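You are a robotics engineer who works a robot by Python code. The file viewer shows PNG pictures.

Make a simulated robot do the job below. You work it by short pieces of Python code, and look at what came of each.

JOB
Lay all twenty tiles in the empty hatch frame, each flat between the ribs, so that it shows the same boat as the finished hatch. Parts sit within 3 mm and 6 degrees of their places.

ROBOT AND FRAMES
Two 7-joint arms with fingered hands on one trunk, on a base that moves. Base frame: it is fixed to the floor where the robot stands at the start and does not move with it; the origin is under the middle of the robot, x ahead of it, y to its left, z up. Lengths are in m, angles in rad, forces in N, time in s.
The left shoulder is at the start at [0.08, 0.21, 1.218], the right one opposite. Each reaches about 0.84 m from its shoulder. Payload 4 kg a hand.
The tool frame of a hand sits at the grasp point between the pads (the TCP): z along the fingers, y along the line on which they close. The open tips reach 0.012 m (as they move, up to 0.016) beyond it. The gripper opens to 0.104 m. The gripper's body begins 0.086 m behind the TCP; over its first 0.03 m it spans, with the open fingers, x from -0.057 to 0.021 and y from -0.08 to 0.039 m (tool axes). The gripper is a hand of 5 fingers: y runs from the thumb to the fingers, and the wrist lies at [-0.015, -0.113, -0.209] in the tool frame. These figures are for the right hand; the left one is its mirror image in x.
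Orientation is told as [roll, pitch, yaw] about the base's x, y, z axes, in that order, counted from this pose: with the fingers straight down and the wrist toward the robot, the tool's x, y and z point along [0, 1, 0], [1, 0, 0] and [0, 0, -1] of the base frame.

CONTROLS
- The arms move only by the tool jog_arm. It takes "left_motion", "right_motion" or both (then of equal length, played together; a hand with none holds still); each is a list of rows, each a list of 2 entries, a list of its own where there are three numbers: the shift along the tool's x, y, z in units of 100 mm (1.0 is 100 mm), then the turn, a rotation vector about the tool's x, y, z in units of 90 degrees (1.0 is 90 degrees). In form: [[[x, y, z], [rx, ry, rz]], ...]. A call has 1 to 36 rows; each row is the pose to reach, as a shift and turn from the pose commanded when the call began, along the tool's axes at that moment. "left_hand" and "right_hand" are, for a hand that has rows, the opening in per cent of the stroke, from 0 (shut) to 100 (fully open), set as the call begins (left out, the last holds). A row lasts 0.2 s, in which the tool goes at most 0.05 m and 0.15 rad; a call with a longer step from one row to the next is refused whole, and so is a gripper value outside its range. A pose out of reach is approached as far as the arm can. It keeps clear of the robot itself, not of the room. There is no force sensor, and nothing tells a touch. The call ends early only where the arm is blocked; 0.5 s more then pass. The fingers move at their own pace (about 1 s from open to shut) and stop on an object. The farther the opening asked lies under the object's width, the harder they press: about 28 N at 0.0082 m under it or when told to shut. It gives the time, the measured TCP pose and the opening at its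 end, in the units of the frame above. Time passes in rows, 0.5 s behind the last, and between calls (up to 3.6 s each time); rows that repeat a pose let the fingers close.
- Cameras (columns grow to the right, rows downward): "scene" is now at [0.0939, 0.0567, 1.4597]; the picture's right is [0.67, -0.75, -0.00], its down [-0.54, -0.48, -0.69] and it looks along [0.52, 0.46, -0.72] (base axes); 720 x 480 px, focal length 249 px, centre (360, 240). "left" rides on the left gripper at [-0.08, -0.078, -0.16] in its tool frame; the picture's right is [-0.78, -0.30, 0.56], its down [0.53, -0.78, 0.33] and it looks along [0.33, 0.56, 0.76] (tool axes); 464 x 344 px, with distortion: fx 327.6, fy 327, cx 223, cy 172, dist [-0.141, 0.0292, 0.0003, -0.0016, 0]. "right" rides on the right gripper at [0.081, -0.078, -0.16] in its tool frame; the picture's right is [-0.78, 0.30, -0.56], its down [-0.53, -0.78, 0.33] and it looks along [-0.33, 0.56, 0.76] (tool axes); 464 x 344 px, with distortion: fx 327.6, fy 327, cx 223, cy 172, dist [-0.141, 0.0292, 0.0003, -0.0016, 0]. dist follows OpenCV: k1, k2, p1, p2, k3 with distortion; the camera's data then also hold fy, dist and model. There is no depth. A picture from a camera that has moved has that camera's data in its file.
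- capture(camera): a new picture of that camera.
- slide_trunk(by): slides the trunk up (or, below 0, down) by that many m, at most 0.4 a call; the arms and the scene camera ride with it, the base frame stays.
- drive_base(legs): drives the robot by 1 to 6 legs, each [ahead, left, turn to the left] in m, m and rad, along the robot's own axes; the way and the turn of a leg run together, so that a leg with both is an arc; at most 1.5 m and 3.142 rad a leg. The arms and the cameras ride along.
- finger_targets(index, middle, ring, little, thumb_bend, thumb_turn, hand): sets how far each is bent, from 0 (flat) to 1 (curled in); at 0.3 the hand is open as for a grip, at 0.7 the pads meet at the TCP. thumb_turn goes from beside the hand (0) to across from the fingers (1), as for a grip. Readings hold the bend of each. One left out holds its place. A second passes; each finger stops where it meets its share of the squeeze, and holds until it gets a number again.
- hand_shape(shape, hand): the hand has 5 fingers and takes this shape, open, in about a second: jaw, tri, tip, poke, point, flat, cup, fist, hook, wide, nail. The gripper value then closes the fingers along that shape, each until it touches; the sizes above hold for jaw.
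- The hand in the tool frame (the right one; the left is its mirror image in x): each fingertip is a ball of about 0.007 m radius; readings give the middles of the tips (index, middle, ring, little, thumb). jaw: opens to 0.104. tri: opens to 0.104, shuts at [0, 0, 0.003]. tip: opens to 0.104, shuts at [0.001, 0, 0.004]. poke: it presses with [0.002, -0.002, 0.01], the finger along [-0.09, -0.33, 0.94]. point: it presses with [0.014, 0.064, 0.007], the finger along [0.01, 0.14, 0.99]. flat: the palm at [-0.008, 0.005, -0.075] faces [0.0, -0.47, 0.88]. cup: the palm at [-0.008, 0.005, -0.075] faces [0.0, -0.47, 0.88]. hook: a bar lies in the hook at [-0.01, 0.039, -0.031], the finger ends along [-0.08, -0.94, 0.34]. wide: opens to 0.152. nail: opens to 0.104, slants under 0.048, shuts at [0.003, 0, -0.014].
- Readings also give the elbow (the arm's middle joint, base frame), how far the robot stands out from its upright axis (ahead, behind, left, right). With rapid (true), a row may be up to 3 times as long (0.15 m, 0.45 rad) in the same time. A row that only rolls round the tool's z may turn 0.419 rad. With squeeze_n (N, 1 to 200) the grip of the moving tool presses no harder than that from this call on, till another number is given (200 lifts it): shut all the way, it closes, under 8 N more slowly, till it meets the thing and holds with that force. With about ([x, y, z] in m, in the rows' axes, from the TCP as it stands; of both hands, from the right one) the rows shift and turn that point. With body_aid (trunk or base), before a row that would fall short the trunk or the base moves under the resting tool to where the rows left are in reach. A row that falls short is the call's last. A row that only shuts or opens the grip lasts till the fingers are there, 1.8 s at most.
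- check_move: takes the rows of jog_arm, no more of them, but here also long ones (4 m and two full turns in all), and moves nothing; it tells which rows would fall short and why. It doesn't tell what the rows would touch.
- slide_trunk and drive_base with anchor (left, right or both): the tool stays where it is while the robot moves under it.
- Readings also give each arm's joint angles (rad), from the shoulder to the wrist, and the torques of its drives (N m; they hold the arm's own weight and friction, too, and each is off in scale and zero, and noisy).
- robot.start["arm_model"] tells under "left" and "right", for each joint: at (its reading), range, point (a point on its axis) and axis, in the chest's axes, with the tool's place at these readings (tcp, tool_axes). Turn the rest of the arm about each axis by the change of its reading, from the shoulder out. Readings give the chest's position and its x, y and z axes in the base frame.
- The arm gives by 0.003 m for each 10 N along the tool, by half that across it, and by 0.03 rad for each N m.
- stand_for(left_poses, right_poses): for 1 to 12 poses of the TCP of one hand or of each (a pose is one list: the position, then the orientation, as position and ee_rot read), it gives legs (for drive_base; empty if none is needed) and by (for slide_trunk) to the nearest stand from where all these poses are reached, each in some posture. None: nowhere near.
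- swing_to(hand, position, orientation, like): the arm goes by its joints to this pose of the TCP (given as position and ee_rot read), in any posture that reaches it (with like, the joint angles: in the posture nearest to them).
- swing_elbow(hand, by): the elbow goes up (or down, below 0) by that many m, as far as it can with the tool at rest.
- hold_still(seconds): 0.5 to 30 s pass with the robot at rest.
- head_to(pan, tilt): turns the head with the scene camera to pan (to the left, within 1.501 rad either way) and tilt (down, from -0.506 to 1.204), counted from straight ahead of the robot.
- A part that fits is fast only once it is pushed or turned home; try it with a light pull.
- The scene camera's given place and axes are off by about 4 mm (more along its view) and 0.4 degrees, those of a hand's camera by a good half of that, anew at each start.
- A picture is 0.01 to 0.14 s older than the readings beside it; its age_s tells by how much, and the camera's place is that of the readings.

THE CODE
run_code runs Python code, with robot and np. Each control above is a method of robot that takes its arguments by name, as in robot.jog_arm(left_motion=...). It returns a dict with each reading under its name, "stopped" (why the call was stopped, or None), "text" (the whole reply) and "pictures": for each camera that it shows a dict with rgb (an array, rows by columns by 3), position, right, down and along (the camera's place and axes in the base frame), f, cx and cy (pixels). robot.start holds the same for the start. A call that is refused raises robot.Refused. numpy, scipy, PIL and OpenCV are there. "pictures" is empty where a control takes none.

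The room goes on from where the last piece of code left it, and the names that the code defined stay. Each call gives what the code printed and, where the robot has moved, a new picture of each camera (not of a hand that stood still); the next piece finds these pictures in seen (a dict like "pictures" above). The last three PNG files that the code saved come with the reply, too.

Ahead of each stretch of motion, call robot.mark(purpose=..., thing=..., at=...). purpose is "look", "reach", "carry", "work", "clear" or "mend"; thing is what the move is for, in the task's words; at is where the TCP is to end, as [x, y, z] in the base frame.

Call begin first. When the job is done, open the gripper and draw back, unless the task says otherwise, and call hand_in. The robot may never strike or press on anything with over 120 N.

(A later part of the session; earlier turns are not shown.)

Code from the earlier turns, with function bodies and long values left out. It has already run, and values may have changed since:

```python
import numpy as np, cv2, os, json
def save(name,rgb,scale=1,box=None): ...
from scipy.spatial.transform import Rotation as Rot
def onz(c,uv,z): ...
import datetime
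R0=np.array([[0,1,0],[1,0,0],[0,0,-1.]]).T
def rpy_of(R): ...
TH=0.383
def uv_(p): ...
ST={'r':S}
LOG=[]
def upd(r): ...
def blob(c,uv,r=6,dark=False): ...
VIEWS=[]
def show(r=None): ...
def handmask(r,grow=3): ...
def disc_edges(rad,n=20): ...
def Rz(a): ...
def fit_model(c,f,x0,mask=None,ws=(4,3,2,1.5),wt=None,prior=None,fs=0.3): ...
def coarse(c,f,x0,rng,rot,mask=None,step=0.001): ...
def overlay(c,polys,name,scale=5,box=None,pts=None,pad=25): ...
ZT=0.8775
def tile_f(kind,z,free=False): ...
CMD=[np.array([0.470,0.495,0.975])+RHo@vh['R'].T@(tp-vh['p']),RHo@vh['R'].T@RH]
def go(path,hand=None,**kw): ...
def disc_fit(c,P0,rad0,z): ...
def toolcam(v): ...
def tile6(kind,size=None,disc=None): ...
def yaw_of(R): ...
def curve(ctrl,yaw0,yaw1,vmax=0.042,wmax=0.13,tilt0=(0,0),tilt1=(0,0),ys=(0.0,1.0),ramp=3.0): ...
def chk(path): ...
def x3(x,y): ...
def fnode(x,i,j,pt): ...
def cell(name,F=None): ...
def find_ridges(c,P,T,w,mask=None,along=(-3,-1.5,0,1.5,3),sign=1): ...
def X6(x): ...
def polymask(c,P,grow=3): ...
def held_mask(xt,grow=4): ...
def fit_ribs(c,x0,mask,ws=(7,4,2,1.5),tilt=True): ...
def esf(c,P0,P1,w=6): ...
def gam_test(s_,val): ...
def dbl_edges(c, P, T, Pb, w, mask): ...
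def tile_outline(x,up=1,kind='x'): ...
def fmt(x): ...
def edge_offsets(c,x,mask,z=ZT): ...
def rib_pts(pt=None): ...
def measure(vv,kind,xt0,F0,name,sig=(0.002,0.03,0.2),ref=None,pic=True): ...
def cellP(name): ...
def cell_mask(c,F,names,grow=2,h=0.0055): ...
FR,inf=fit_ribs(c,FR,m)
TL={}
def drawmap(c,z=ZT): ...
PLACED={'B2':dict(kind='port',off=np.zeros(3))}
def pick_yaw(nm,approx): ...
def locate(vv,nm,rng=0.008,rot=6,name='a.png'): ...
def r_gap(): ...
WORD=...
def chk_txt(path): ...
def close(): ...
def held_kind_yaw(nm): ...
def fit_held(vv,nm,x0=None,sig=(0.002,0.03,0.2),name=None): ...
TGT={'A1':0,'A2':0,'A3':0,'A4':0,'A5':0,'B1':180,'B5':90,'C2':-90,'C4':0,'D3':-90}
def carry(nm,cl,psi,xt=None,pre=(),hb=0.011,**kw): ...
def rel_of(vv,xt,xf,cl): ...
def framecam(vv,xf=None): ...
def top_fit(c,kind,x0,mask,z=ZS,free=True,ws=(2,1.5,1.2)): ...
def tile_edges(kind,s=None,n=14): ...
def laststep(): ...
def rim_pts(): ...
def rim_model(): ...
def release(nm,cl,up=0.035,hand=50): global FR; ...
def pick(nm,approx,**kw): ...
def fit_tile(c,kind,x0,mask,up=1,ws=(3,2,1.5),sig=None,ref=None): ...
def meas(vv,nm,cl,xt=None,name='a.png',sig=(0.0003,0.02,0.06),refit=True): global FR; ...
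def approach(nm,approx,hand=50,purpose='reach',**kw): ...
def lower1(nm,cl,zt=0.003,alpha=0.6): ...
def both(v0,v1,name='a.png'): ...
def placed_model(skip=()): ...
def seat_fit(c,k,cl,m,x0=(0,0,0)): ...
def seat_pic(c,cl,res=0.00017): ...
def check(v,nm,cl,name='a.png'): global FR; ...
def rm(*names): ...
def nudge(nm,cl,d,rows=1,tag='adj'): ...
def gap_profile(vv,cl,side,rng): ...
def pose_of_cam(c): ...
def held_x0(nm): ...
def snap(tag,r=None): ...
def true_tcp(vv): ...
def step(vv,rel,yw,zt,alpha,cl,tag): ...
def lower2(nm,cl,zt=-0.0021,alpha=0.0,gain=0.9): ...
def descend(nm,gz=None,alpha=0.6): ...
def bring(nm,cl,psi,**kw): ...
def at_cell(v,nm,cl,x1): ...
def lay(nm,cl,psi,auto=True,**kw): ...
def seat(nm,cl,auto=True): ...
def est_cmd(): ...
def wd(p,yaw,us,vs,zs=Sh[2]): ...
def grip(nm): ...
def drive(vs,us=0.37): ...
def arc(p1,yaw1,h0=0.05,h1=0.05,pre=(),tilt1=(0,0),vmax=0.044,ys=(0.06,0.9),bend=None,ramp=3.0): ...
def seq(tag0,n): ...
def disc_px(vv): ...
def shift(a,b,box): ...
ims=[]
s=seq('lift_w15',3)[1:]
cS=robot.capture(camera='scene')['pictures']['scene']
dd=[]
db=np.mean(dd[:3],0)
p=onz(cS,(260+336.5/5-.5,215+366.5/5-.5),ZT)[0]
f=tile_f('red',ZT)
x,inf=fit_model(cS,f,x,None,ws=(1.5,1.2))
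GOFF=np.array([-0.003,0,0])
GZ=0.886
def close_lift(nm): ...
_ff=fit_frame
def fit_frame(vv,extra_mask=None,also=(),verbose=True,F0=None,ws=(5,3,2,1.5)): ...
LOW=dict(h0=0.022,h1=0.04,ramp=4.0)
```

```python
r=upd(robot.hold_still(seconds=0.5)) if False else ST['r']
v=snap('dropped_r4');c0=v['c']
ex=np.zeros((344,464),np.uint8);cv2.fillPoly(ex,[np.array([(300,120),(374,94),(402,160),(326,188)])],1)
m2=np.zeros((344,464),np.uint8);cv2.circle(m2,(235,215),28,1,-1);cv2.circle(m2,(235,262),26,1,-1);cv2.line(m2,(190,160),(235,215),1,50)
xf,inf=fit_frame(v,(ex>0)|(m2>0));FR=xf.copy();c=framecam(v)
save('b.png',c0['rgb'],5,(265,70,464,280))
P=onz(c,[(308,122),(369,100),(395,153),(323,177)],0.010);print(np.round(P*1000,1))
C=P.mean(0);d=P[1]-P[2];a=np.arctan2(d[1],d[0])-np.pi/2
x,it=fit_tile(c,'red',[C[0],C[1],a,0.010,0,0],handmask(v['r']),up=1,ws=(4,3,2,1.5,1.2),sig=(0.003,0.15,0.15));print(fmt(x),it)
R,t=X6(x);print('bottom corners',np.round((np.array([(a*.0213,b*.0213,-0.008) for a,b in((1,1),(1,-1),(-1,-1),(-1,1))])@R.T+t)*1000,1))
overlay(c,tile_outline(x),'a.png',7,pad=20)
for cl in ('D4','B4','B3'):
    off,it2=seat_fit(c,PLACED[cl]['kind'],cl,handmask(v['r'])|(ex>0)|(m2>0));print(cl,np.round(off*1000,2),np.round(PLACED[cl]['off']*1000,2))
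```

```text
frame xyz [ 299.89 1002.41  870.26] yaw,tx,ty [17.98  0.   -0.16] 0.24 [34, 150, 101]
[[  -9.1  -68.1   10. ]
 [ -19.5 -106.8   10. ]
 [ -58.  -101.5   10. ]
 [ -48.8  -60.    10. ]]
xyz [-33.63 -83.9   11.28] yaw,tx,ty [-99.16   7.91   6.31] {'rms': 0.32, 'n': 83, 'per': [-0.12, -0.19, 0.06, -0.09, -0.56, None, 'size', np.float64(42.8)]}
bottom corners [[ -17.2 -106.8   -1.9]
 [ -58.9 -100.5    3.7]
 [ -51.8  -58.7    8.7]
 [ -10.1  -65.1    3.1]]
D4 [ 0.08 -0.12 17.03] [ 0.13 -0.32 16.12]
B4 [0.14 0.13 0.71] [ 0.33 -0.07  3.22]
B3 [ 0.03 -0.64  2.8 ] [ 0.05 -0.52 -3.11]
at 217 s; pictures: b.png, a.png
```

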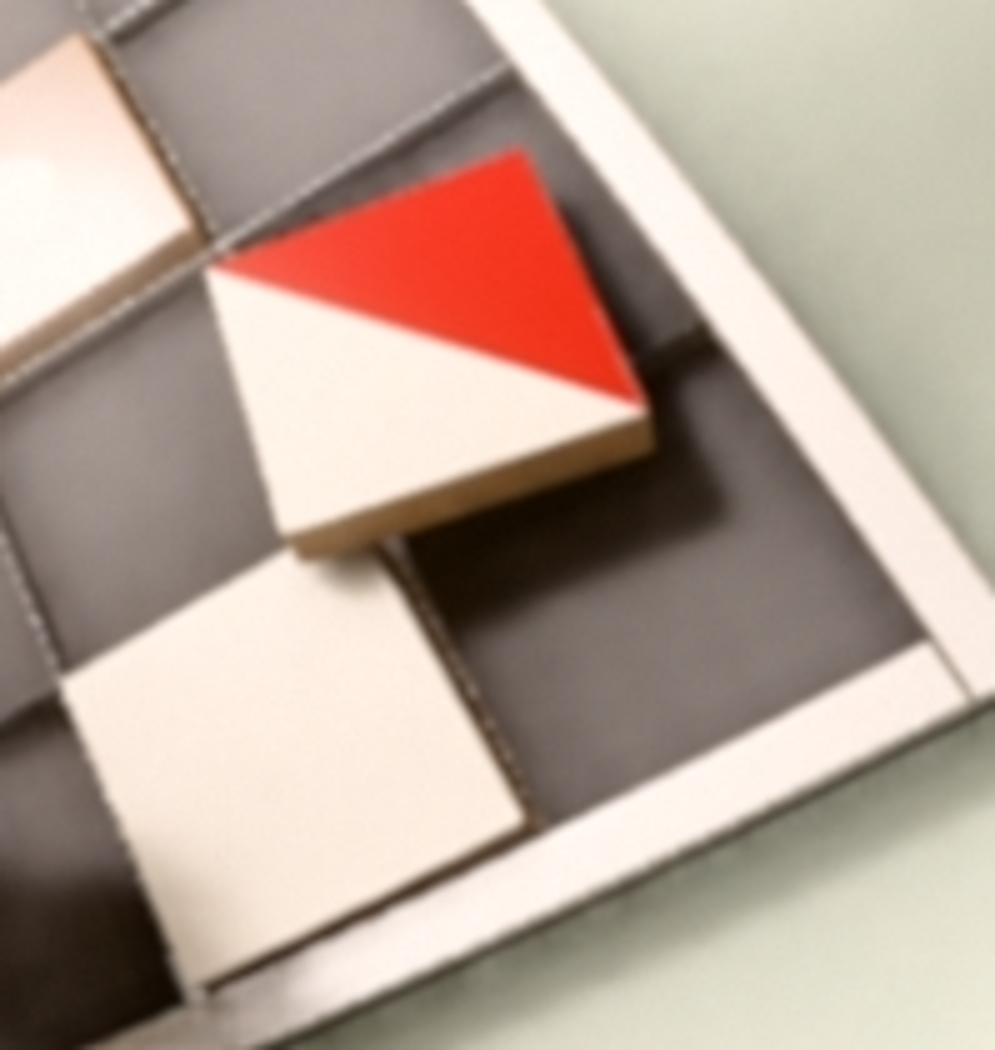

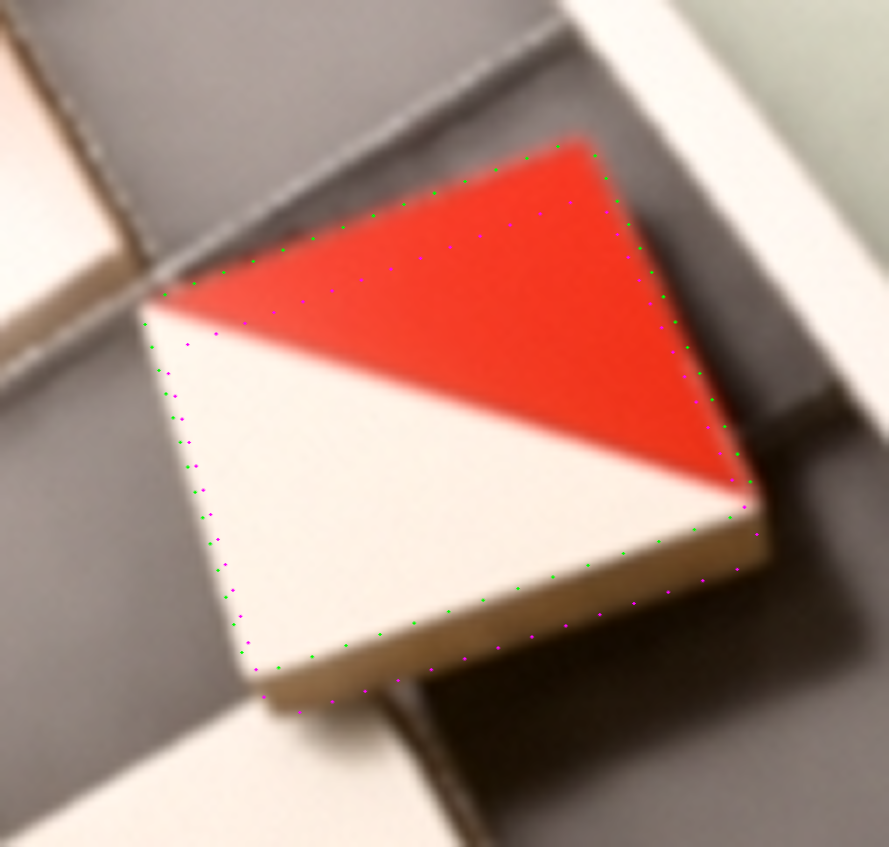

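```python
ray=x[[0,1,3]]-c['position'];xr=x.copy();xr[[0,1,3]]+=ray/abs(ray[2])*0.0016
def tile_world(xr,xf):
    Rf,tf=X6(xf);R,t=X6(xr);return Rf@R,Rf@t+tf
Rw,tw=tile_world(xr,FR)
Rh=Rw@Rz(np.pi/2)@R0;print(np.degrees(rpy_of(Rh)),tw)
ph=tw-Rh@np.array([-0.003,0,0.03]);e=rpy_of(Rh)
path=arc(ph,e[2],h0=0.025,h1=0.012,tilt1=e[:2],vmax=0.03)
robot.mark(purpose='mend',thing='red sail tile',at=(tw-Rh@np.array([-0.003,0,0.008])).tolist())
if chk(path):
    r=go(path,hand=50);ST['yaw']=e[2];v=snap('hov_r4c')
    Rf,tf=X6(FR);R,t=X6(xr);ex=polymask(v['c'],(np.array([(a*.022,b*.022,z) for a in(-1,1) for b in (-1,1) for z in (0,-0.008)])@R.T+t)@Rf.T+tf,5)
    xf,inf=fit_frame(v,ex);FR=xf.copy();c2=framecam(v)
    x2,it=fit_tile(c2,'red',xr,handmask(v['r'],1),up=1,ws=(4,3,2,1.5,1.2),sig=(0.0007,0.03,0.03));print(fmt(xr));print(fmt(x2),it)
    overlay(c2,tile_outline(x2),'a.png',6,pad=25)
```

```text
[6.81975674 7.3107494  9.26784559] [0.29462753 0.91250349 0.87991944]
t 218.9 err mm [-0.1  0.9  2.8] mrad [4. 2. 2.] gap 0.051 q [ 1.47  0.83  1.01  1.22 -0.15 -1.72 -1.8 ]
frame xyz [ 299.3  1002.9   871.47] yaw,tx,ty [17.89 -0.1  -0.35] 0.21 [10, 78, 55]
xyz [-32.73 -83.9    9.68] yaw,tx,ty [-99.16   7.91   6.31]
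xyz [-32.8  -83.64   9.87] yaw,tx,ty [-99.62   7.36   6.45] {'rms': 0.25, 'n': 77, 'per': [0.14, 0.01, 0.03, -0.01, -0.32, None, 'size', np.float64(42.59)]}
at 219 s; pictures: scene, left, a.png
```

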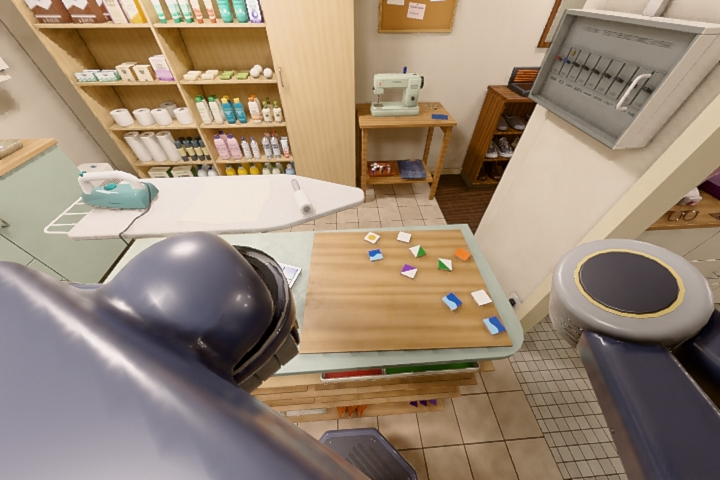

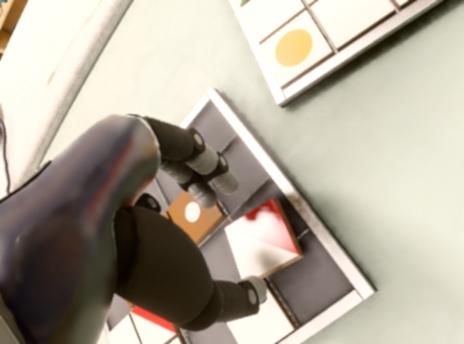

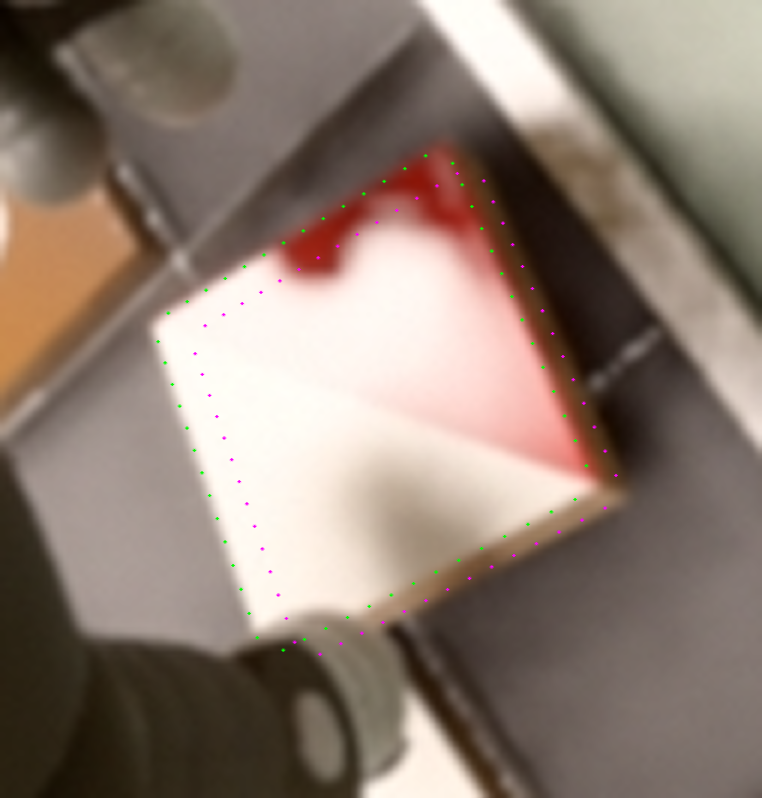

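```python
Rw,tw=tile_world(x2,FR);Rh=Rw@Rz(np.pi/2)@R0
want=tw-Rh@np.array([-0.0035,0,0.0078]);err=0.5*(v['p']+v['p_read'])-CMD[0];tg=CMD[0]+want-v['p']+0.6*err
Rg=(Rh@v['R'].T)@CMD[1] if np.linalg.norm(Rot.from_matrix(Rh@v['R'].T).as_rotvec())>0.012 else CMD[1].copy();n=-Rh[:,2]
r=go([(tg+n*0.014,Rg),(tg+n*0.0045,Rg),(tg,Rg)]);v=snap('pre_r4c')
TL['r4']['k']=3;c3=toolcam(v);x0=held_x0('r4');x0[[0,1,3]]=v['R'].T@(tw-v['p']);x0[2]=held_kind_yaw('r4');x0[4:]=0
x3,it=fit_tile(c3,'red',x0,handmask(r,0),up=-1,ws=(3,2,1.5,1.2),sig=(0.0005,0.02,0.02));print(fmt(x0),fmt(x3),it)
if abs(x3[0]+0.0035)<0.0025 and abs(x3[1])<0.003 and 0.006<x3[3]<0.0095:
    p0,R_=CMD[0].copy(),CMD[1].copy();r=go([(p0,R_)],hand=0,squeeze_n=6);g0=r_gap();v=snap('grip_r4c')
    robot.mark(purpose='carry',thing='red sail tile',at=(cell('D3')+[0,0,0.017]).tolist())
    dz=(0.0006,0.0012,0.0018,0.0024,0.003,0.0037,0.0046,0.0065,0.01,0.014) if g0>0.0335 else (0.0007,0.0014,0.0022,0.0035,0.006,0.01,0.014)
    r=go([(p0+n*d,R_) for d in dz]);print('gap',g0,'->',r_gap(),np.array(r['left_fingertips'])[[0,1,4]].tolist())
    if r_gap()>0.024: v=snap('lift_r4c');ST['xt'],it=fit_held(v,'r4',sig=(0.0003,0.02,0.06),name='a.png')
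```

```text
t 219.7 err mm [0.8 0.5 0. ] mrad [-2. -0. -2.] gap 0.051 q [ 1.51  0.83  1.    1.13 -0.15 -1.68 -1.82]
xyz [-4.41 -0.82  7.54] yaw,tx,ty [90.  0.  0.] xyz [-4.38 -2.07  7.48] yaw,tx,ty [89.4   0.26  0.1 ] {'rms': 0.18, 'n': 71, 'per': [0.01, 0.04, 0.08, -0.02, 0.08, None, 'size', np.float64(42.61)]}
t 221.2 err mm [1.7 0.9 1.5] mrad [-1. -0. -2.] gap 0.0306 q [ 1.51  0.83  1.    1.13 -0.15 -1.68 -1.82]
t 223.0 err mm [ 0.5  0.3 -0.5] mrad [-1. -0. -2.] gap 0.0305 q [ 1.49  0.85  1.02  1.16 -0.17 -1.71 -1.82]
gap 0.0306 -> 0.0305 [[-0.0081, 0.0196, 0.0046], [0.0093, 0.0225, 0.0038], [0.0, -0.0215, 0.002]]
held xyz [-4.19 -5.68 11.29] yaw,tx,ty [-4.08  0.71  2.54] 0.62 46 [0.62, 0.23, 0.05, -0.49, 0.56, None, 'size', np.float64(42.7)]
at 223 s; pictures: scene, left, a.png
```

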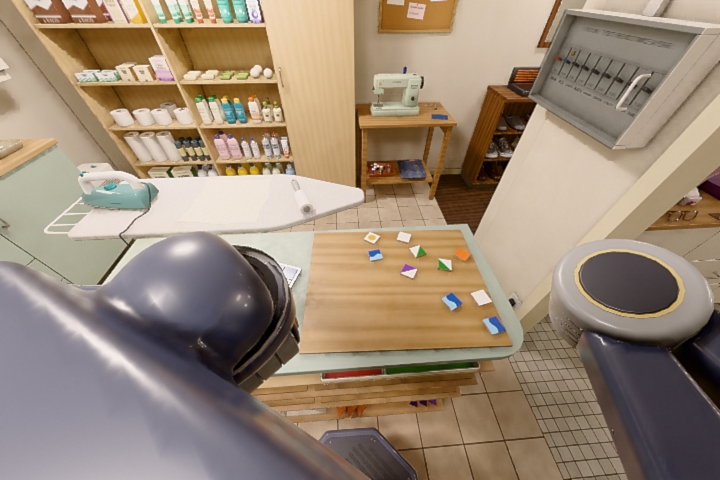

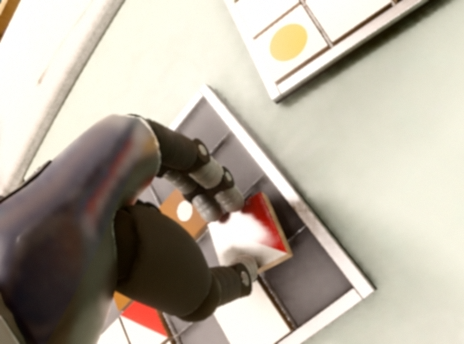

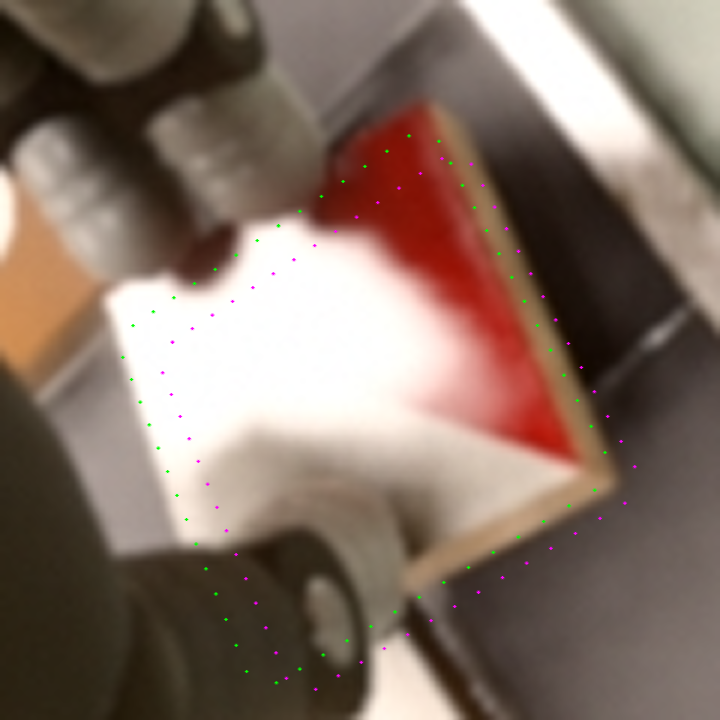

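```python
x0=held_x0('r4');x0[2]=held_kind_yaw('r4');c3=toolcam(v)
cs=np.array([(260.3,191.2),(286.2,252.3),(206.7,223.7)]);Q=onz(c3,cs,0.0113);C=(Q[1]+Q[2])/2;print(np.round(Q*1000,1),C);x0[:2]=C[:2]
ST['xt'],it=fit_held(v,'r4',x0,sig=(0.0003,0.02,0.06),name='a.png')
if it['rms']<0.42:
    v0=bring('r4','D3',0,h0=0.012,h1=0.02,vmax=0.025,ramp=3.0)
```

```text
[[-24.7  18.7  11.3]
 [-24.1 -23.   11.3]
 [ 18.6  19.7  11.3]] [-0.00271511 -0.00168366  0.0113    ]
held xyz [-3.13 -2.34 11.21] yaw,tx,ty [-0.28  0.44  1.89] 0.32 57 [-0.33, 0.08, 0.13, -0.11, -0.03, None, 'size', np.float64(42.66)]
t 224.7 err mm [-0.2 -0.3 -0.2] mrad [ 4.  0. -1.] gap 0.0303 q [ 1.86  1.14  1.3   0.63 -0.47 -1.53 -1.83]
held xyz [-3.37 -2.42 11.3 ] yaw,tx,ty [ 0.67  0.17 -1.82] 0.28 58 [0.06, 0.14, -0.27, None, 0.2, None, 'size', np.float64(42.38)]
frame xyz [ 298.46 1001.62  870.85] yaw,tx,ty [17.97 -0.03 -0.07] 0.24 [46, 146, 117]
bottom centre rel. D3 [ 0.42 -0.47 11.99] yaw -0.49 normal lean deg [0.3 0. ]
at 225 s; pictures: scene, left, a.png, b.png
```

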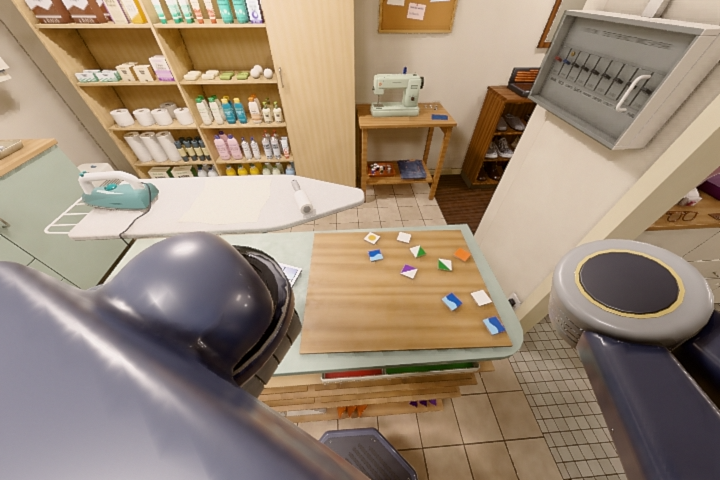

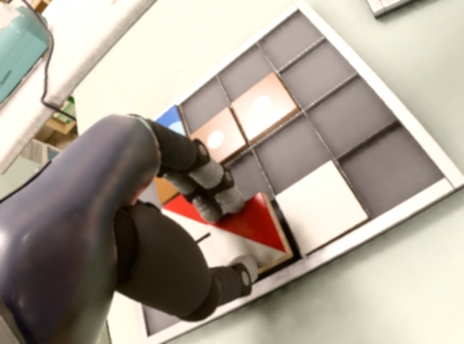

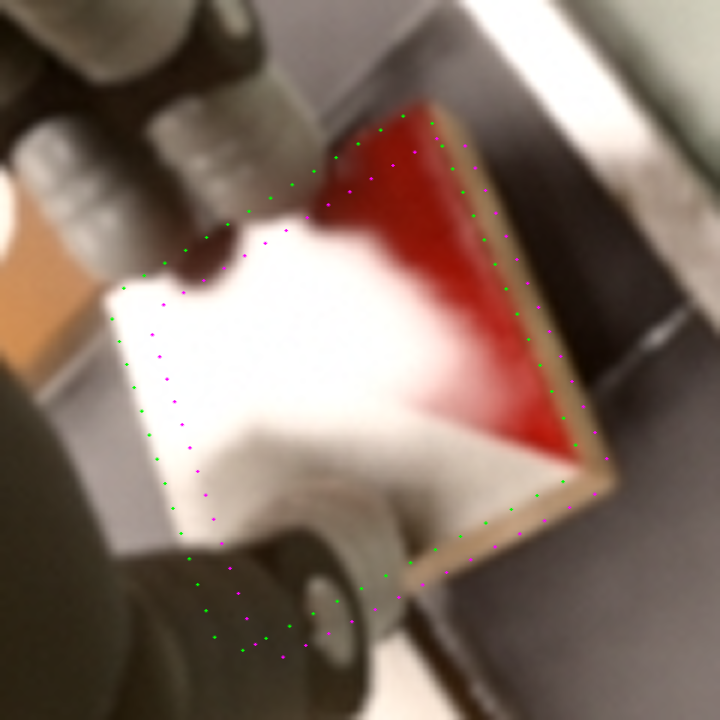

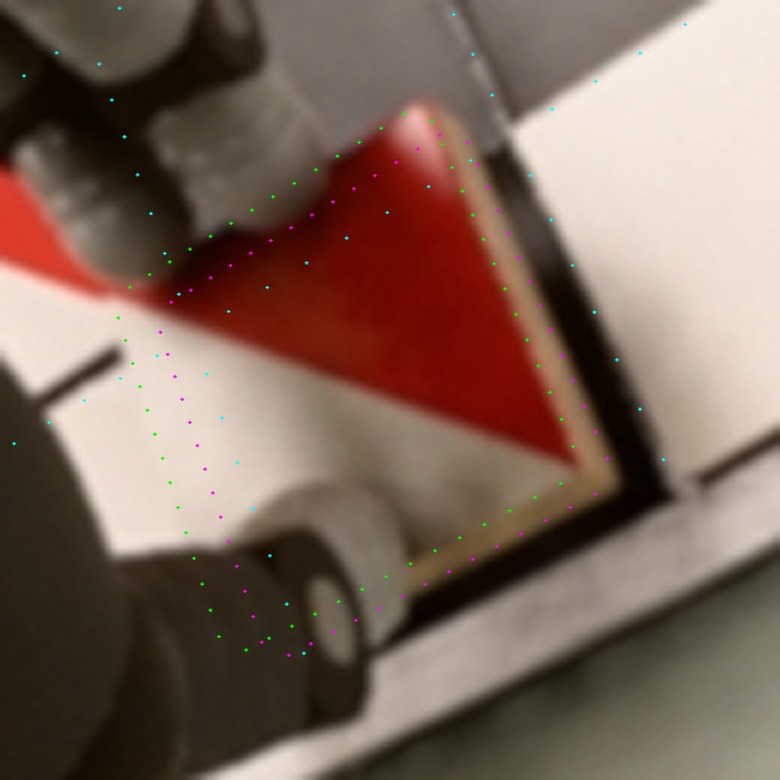

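```python
seat('r4','D3')
```

```text
t 225.8 err mm [ 1.7 -0.5 -0.6] mrad [3. 5. 0.] gap 0.0303 q [ 1.85  1.17  1.42  0.62 -0.58 -1.49 -1.87]
frame xyz [ 298.94 1003.17  870.93] yaw,tx,ty [18.06 -0.11 -0.13] 0.23 [47, 141, 108]
bottom centre rel. D3 [ 0.48 -0.74  3.16] yaw -0.01 normal lean deg [ 0.5 -0.1]
step cmd [-0.7 -0.  -8.9] done [ 0.1 -0.3 -8.8] err before [-0.5 -0.8  0.1]
t 226.3 err mm [2.3 1.2 3.3] mrad [3. 3. 0.] gap 0.0303 q [ 1.86  1.19  1.5   0.6  -0.66 -1.46 -1.88]
frame xyz [ 299.11 1002.38  870.72] yaw,tx,ty [18.04 -0.08 -0.1 ] 0.25 [47, 141, 107]
bottom centre rel. D3 [ 1.93 -0.15  1.15] yaw -0.02 normal lean deg [ 0.5 -0. ]
step cmd [-0.4  0.7 -5.3] done [ 1.4  0.6 -2. ] err before [ 1.  -1.   0.4]
look before letting go
at 226 s; pictures: scene, left, b.png
```

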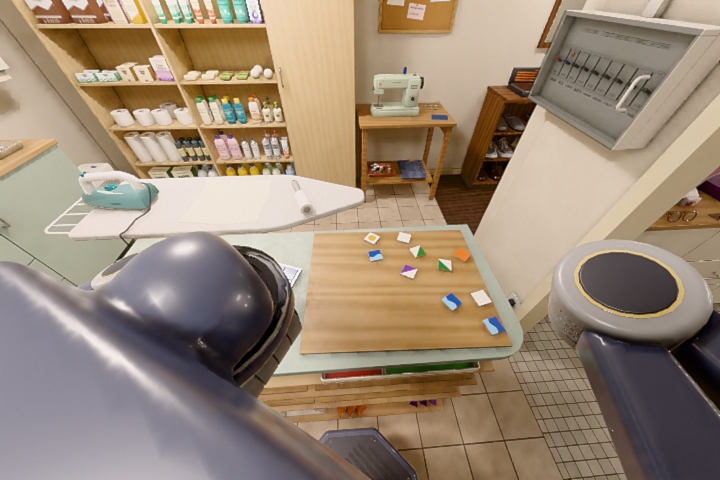

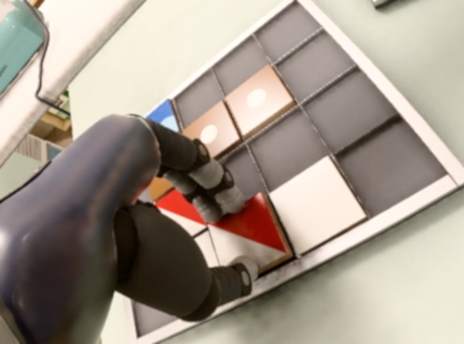

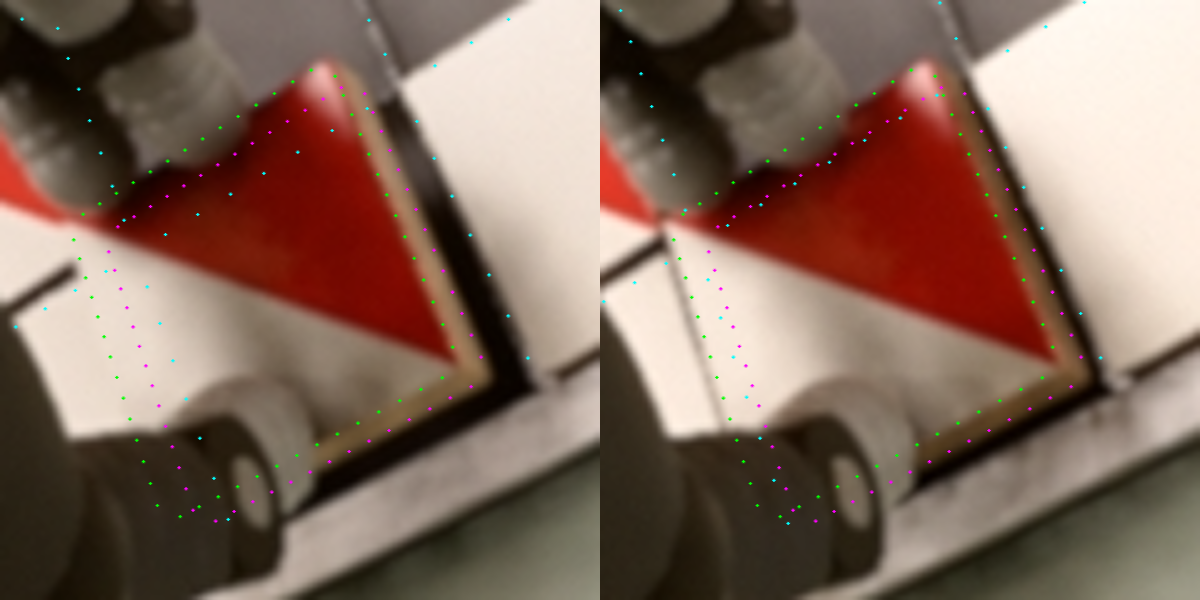

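```python
rel=ST['rel'];v=nudge('r4','D3',[-rel[0]*0.95,-rel[1],0.0004],rows=2);print(r_gap())
if np.abs(ST['rel'][:2]).max()<0.0012 and ST['rel'][2]<-0.0009: release('r4','D3')
```

```text
t 227.3 err mm [ 1.5 -0.7  3.8] mrad [3. 5. 0.] gap 0.0303 q [ 1.85  1.21  1.56  0.62 -0.71 -1.46 -1.91]
frame xyz [ 299.24 1001.68  870.86] yaw,tx,ty [18.03 -0.1  -0.2 ] 0.25 [47, 138, 107]
bottom centre rel. D3 [-1.1  -1.14  1.26] yaw 0.01 normal lean deg [ 0.5 -0.1]
step cmd [-1.8  0.1  0.4] done [-3.  -1.   0.1] err before [ 2.8 -1.3  3.6]
0.0303
at 227 s; pictures: scene, a.png
```

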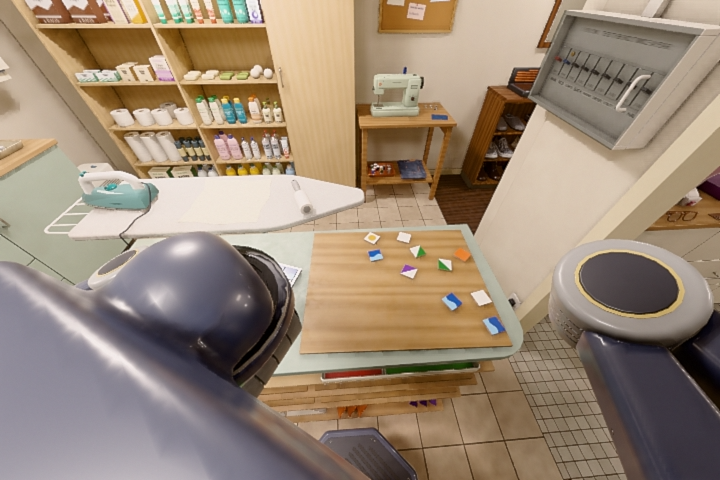

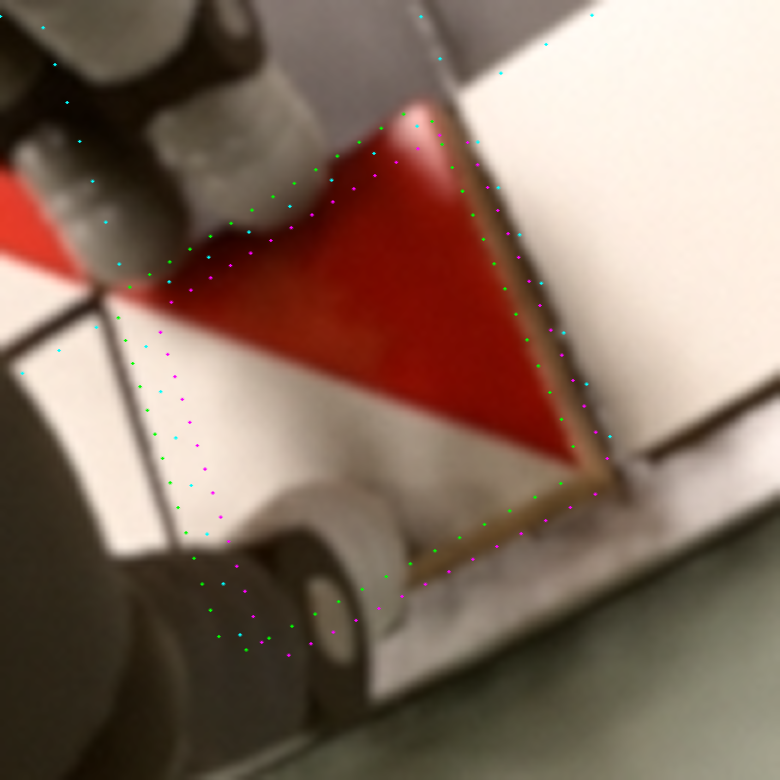

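```python
rel=ST['rel'];v=nudge('r4','D3',[-rel[0]*0.7,-rel[1]*0.9,0.0002],rows=2);print(r_gap())
if np.abs(ST['rel'][:2]).max()<0.0012 and ST['rel'][2]<-0.0003: release('r4','D3')
```

```text
t 228.2 err mm [ 2.7 -1.9  4.2] mrad [3. 5. 0.] gap 0.0303 q [ 1.85  1.23  1.6   0.61 -0.75 -1.45 -1.91]
frame xyz [ 299.11 1003.08  872.49] yaw,tx,ty [18.11 -0.06 -0.19] 0.25 [47, 141, 110]
bottom centre rel. D3 [ 1.64 -0.13  2.78] yaw -0.03 normal lean deg [ 0.6 -0.1]
step cmd [0.8 1.  0.2] done [2.7 1.  1.5] err before [ 1.5 -3.1  3.3]
0.0303
at 228 s; pictures: scene, a.png
```

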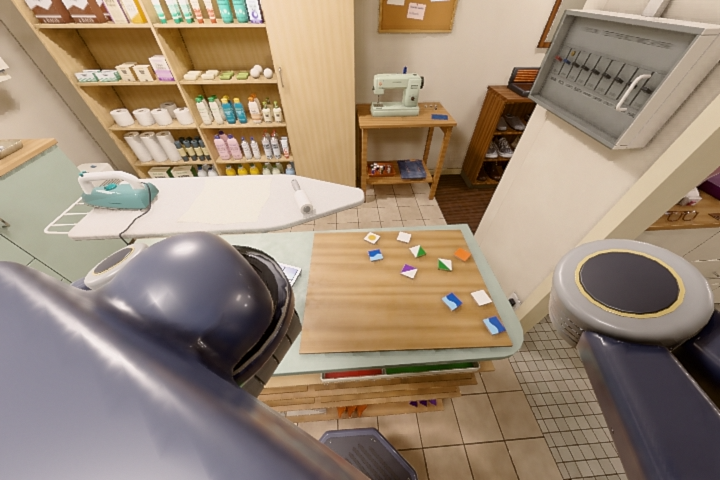

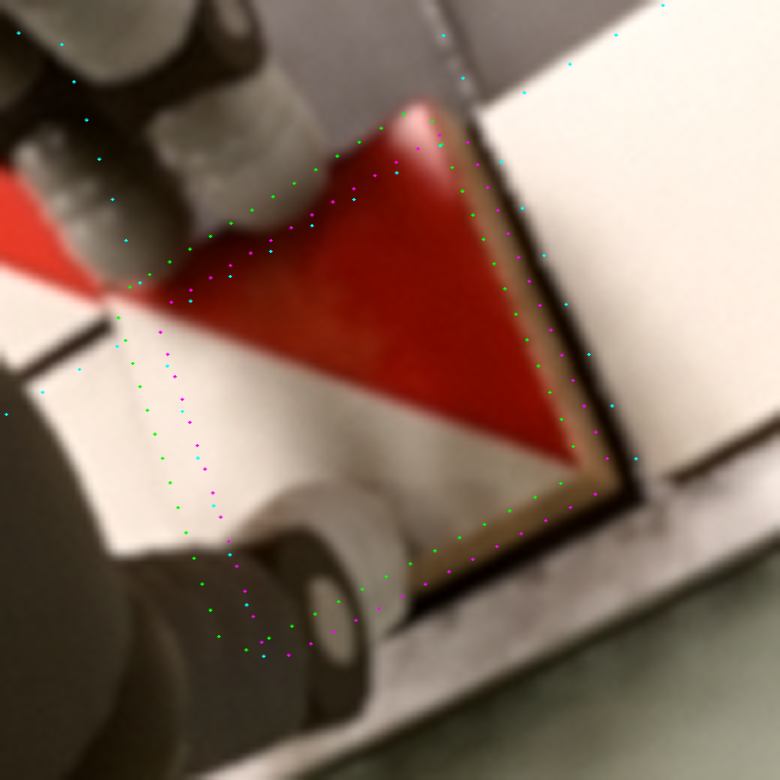

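```python
tg=CMD[0]+[0,0,0.010];go([(CMD[0]+[0,0,0.005],CMD[1]),(tg,CMD[1])])
r=upd(robot.slide_trunk(by=-0.03,anchor='left'));show()
p,R,e=est_cmd();print('cmd change',np.round((p-CMD[0])*1000,1));CMD[0],CMD[1]=p,R
v=snap('hovb_D3');x1=ST['xt'].copy();at_cell(v,'r4','D3',x1);print(np.round((true_tcp(v)-CMD[0])*1000,1))
```

```text
t 229.0 err mm [3.3 0.5 3.7] mrad [3. 5. 0.] gap 0.0303 q [ 1.85  1.24  1.59  0.63 -0.75 -1.47 -1.9 ]
t 230.1 pos [0.235, 0.9859, 0.9023] rot [0.004, 0.002, 0.316] gap 0.0303 q [1.812, 1.286, 1.581, 0.705, -0.766, -1.531, -1.897] elbow [0.2973, 0.726, 1.1762] chest [0.069, 0.2847, 1.2595]
cmd change [ 2.2 -0.1  3.6]
held xyz [-3.39 -2.44 11.3 ] yaw,tx,ty [ 0.66  0.33 -1.85] 0.27 58 [0.05, 0.14, -0.11, None, 0.2, None, 'size', np.float64(42.36)]
frame xyz [ 298.78 1001.19  870.91] yaw,tx,ty [18.05 -0.1  -0.2 ] 0.25 [47, 147, 114]
bottom centre rel. D3 [ 0.94  0.5  12.87] yaw -0.23 normal lean deg [0.5 0.8]
[ 1.  -0.5  1.4]
at 230 s; pictures: scene, right, left, b.png
```

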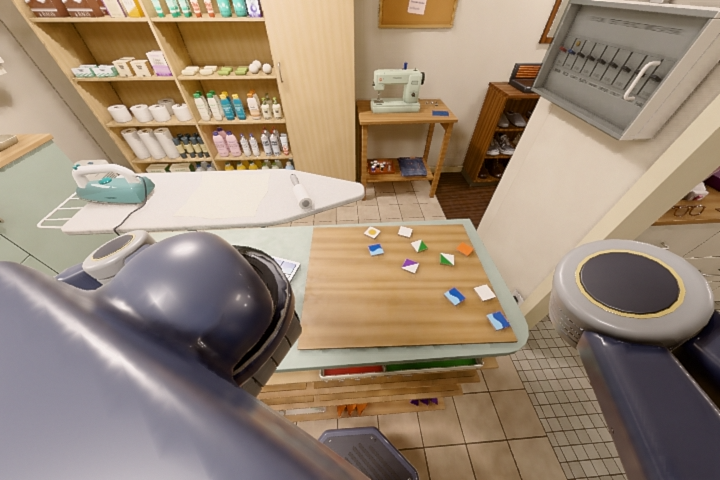

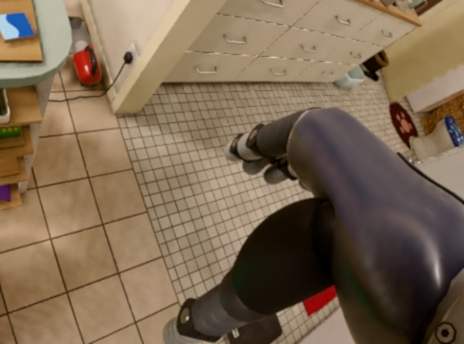

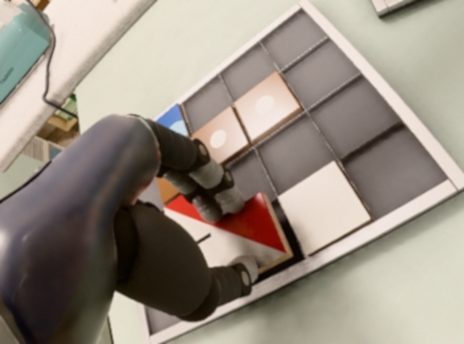

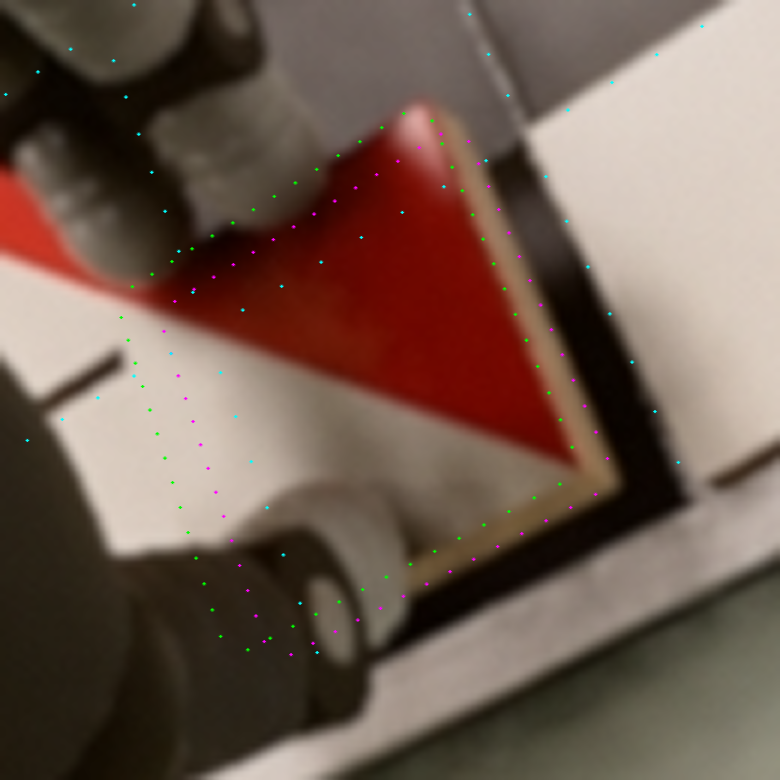

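```python
ST['xt'][0]=-0.0032;ST['xt'][5]=0.008
ST['rel'],ST['yw']=rel_of(VIEWS[-1],ST['xt'],VIEWS[-1]['xf'],'D3')
seat('r4','D3')
```

```text
bottom centre rel. D3 [ 0.94  0.88 12.88] yaw -0.22 normal lean deg [ 0.5 -0.9]
t 231.1 err mm [0.7 0.5 0.8] mrad [-1.  5.  3.] gap 0.0303 q [ 1.82  1.27  1.58  0.69 -0.76 -1.52 -1.9 ]
frame xyz [ 299.28 1002.65  872.13] yaw,tx,ty [18.02 -0.14 -0.28] 0.25 [47, 137, 102]
bottom centre rel. D3 [ 0.35 -0.5   3.29] yaw -0.24 normal lean deg [ 0.6 -0.8]
step cmd [-0.5 -1.4 -9. ] done [-0.6 -1.4 -9.6] err before [ 0.8 -0.8  1.4]
t 231.8 err mm [ 0.9 -0.7 -0. ] mrad [-1.  5.  3.] gap 0.0303 q [ 1.82  1.26  1.58  0.68 -0.75 -1.5  -1.91]
frame xyz [ 299.34 1003.38  871.09] yaw,tx,ty [18.01 -0.   -0.2 ] 0.24 [47, 133, 107]
bottom centre rel. D3 [-0.24 -0.47 -2.46] yaw -0.2 normal lean deg [ 0.6 -0.9]
step cmd [-0.3  0.4 -5.4] done [-0.6  0.  -5.7] err before [ 0.7 -0.8  0.9]
t 233.8 err mm [ 1.3  0.1 -0. ] mrad [-1.  5.  3.] gap 0.0516 q [ 1.79  1.31  1.55  0.74 -0.76 -1.58 -1.88]
frame xyz [ 298.53 1002.32  871.59] yaw,tx,ty [18.02 -0.1  -0.17] 0.24 [45, 133, 121]
D3 lies at [-0.15 -0.62] mm 0.26 deg; rms 0.29 [-0.05, 0.04, 0.33, 0.41, -0.24, None]
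at 234 s; pictures: scene, left, b.png, a.png
```

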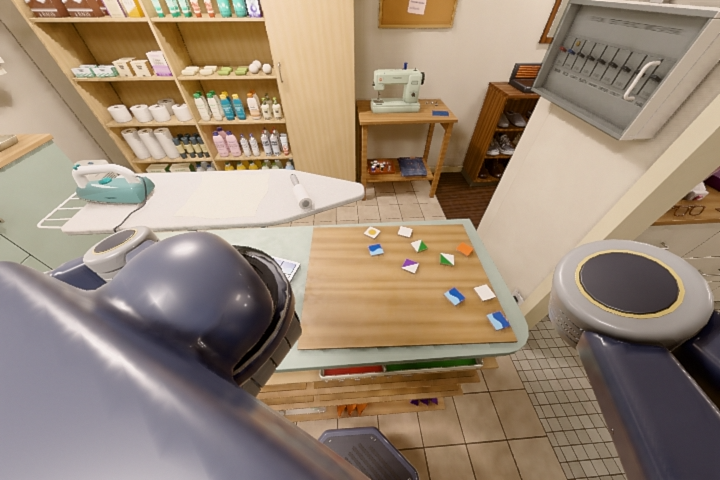

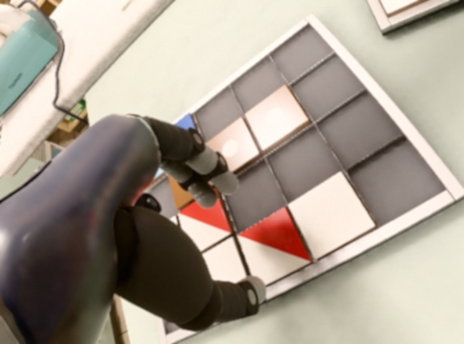

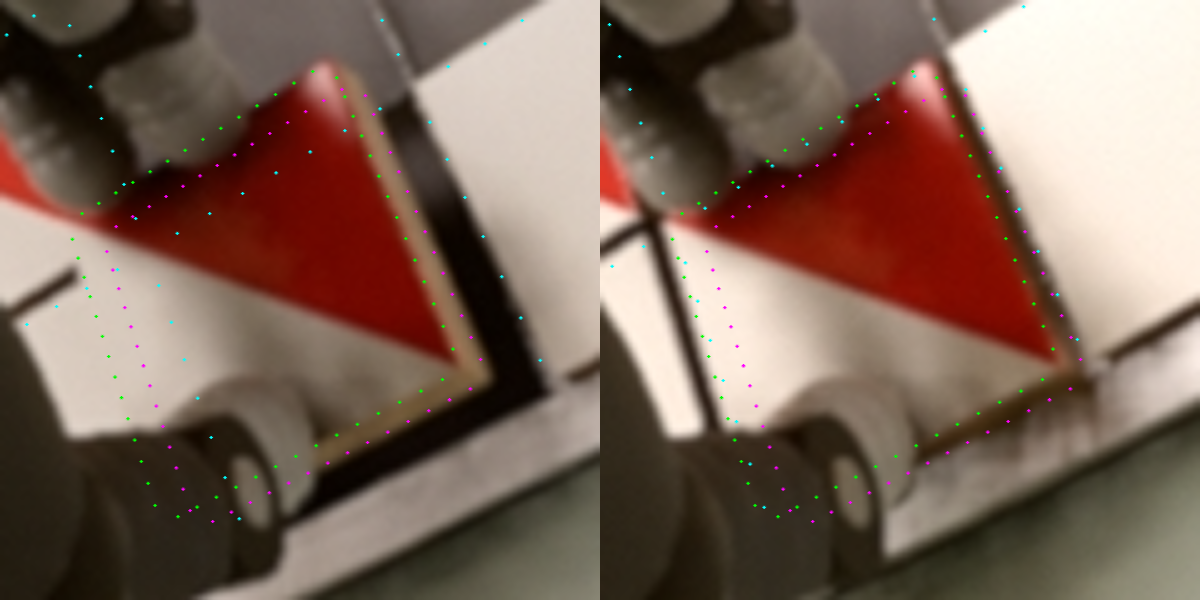

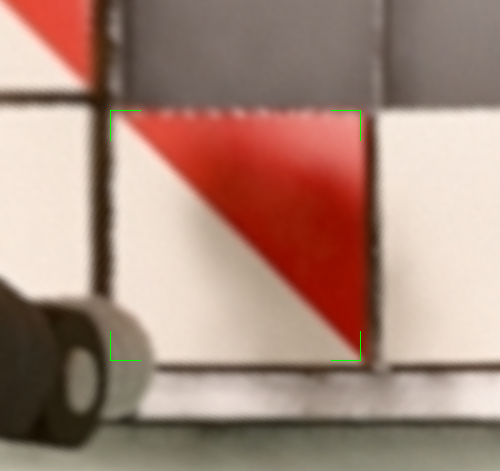

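```python
print(GZ,GOFF,TGT)
for k,t in TL.items(): print(k,t['kind'],np.round(t['x'],4),np.round(uv_(t['x'][:2]),3))
print(PLACED.keys(), ST.keys())
print(CMD, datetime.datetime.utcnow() if hasattr(datetime,'datetime') else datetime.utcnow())
```

```text
0.886 [-0.003  0.     0.   ] {'A1': 0, 'A2': 0, 'A3': 0, 'A4': 0, 'A5': 0, 'B1': 180, 'B5': 90, 'C2': -90, 'C4': 0, 'D3': -90}
w1 white [0.6938 0.6011 0.1679] [[0.868 0.298]]
sun sun [ 0.7867  0.4522 -0.2673] [[0.899 0.125]]
w3 white [ 0.8281  0.338  -0.0433] [[0.894 0.004]]
r4 red [ 0.5365  0.5212 -0.7057] [[0.692 0.283]]
or orange [0.8132 0.1353 1.121 ] [[ 0.805 -0.178]]
g6 green [ 0.776   0.2793 -2.4206] [[ 0.824 -0.031]]
g7 green [0.7495 0.1896 1.6672] [[ 0.766 -0.104]]
v8 wave [0.7127 0.4163 0.583 ] [[0.817 0.12 ]]
pu purple [ 0.6814  0.2935 -0.1695] [[0.742 0.018]]
w10 white [0.6042 0.4892 1.2276] [[0.743 0.228]]
v11 wave [ 0.5805  0.3964 -1.134 ] [[0.687 0.151]]
v12 wave [0.5637 0.5579 0.3549] [[0.731 0.307]]
w13 white [0.6537 0.0748 0.6232] [[ 0.634 -0.175]]
v14 wave [ 0.6118  0.1527 -0.6782] [[ 0.625 -0.087]]
w15 white [0.5655 0.2176 0.6562] [[ 0.606 -0.01 ]]
v16 wave [ 0.5751  0.0404 -0.9659] [[ 0.549 -0.177]]
p17 port [0.4939 0.2588 0.5295] [[0.555 0.055]]
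r18 red [0.4392 0.3355 2.2622] [[0.533 0.147]]
p19 port [0.4367 0.4019 0.3842] [[0.555 0.21 ]]
dict_keys(['B2', 'A1', 'C1', 'D2', 'A2', 'B3', 'C2', 'B4', 'D4', 'D3']) dict_keys(['r', 'yaw', 'xt', 'it', 'finf', 'rel', 'yw', 'stand', 'agree'])
[array([0.23407093, 0.98515246, 0.92223518]), array([[-3.07703221e-01,  9.51482281e-01,  4.44380079e-04],
       [ 9.51478211e-01,  3.07700454e-01,  3.10561113e-03],
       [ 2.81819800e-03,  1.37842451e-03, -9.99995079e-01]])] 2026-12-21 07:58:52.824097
at 234 s; pictures: none, as the robot has not moved
```

```python
print(type(LOG),len(LOG),type(LOG[-1]))
print(LOG[-1].keys() if isinstance(LOG[-1],dict) else LOG[-1])
for v in VIEWS:
    tag=v.get('tag')
    if tag and (tag.startswith('pre_') or tag.startswith('lift') or tag.startswith('hov_') and tag[4].isupper()):
        r=v['r'];print(tag,r['t'],r['left_finger_gap'],np.round(v['p'],4),np.round(np.array(r['left_fingertips'])[[0,1,4]]*1000,1).tolist())
```

```text
Traceback (most recent call last):
  File "code98", line 1, in <module>
    print(type(LOG),len(LOG),type(LOG[-1]))
                                  ~~~^^^^
IndexError: list index out of range
at 234 s; pictures: none, as the robot has not moved
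```

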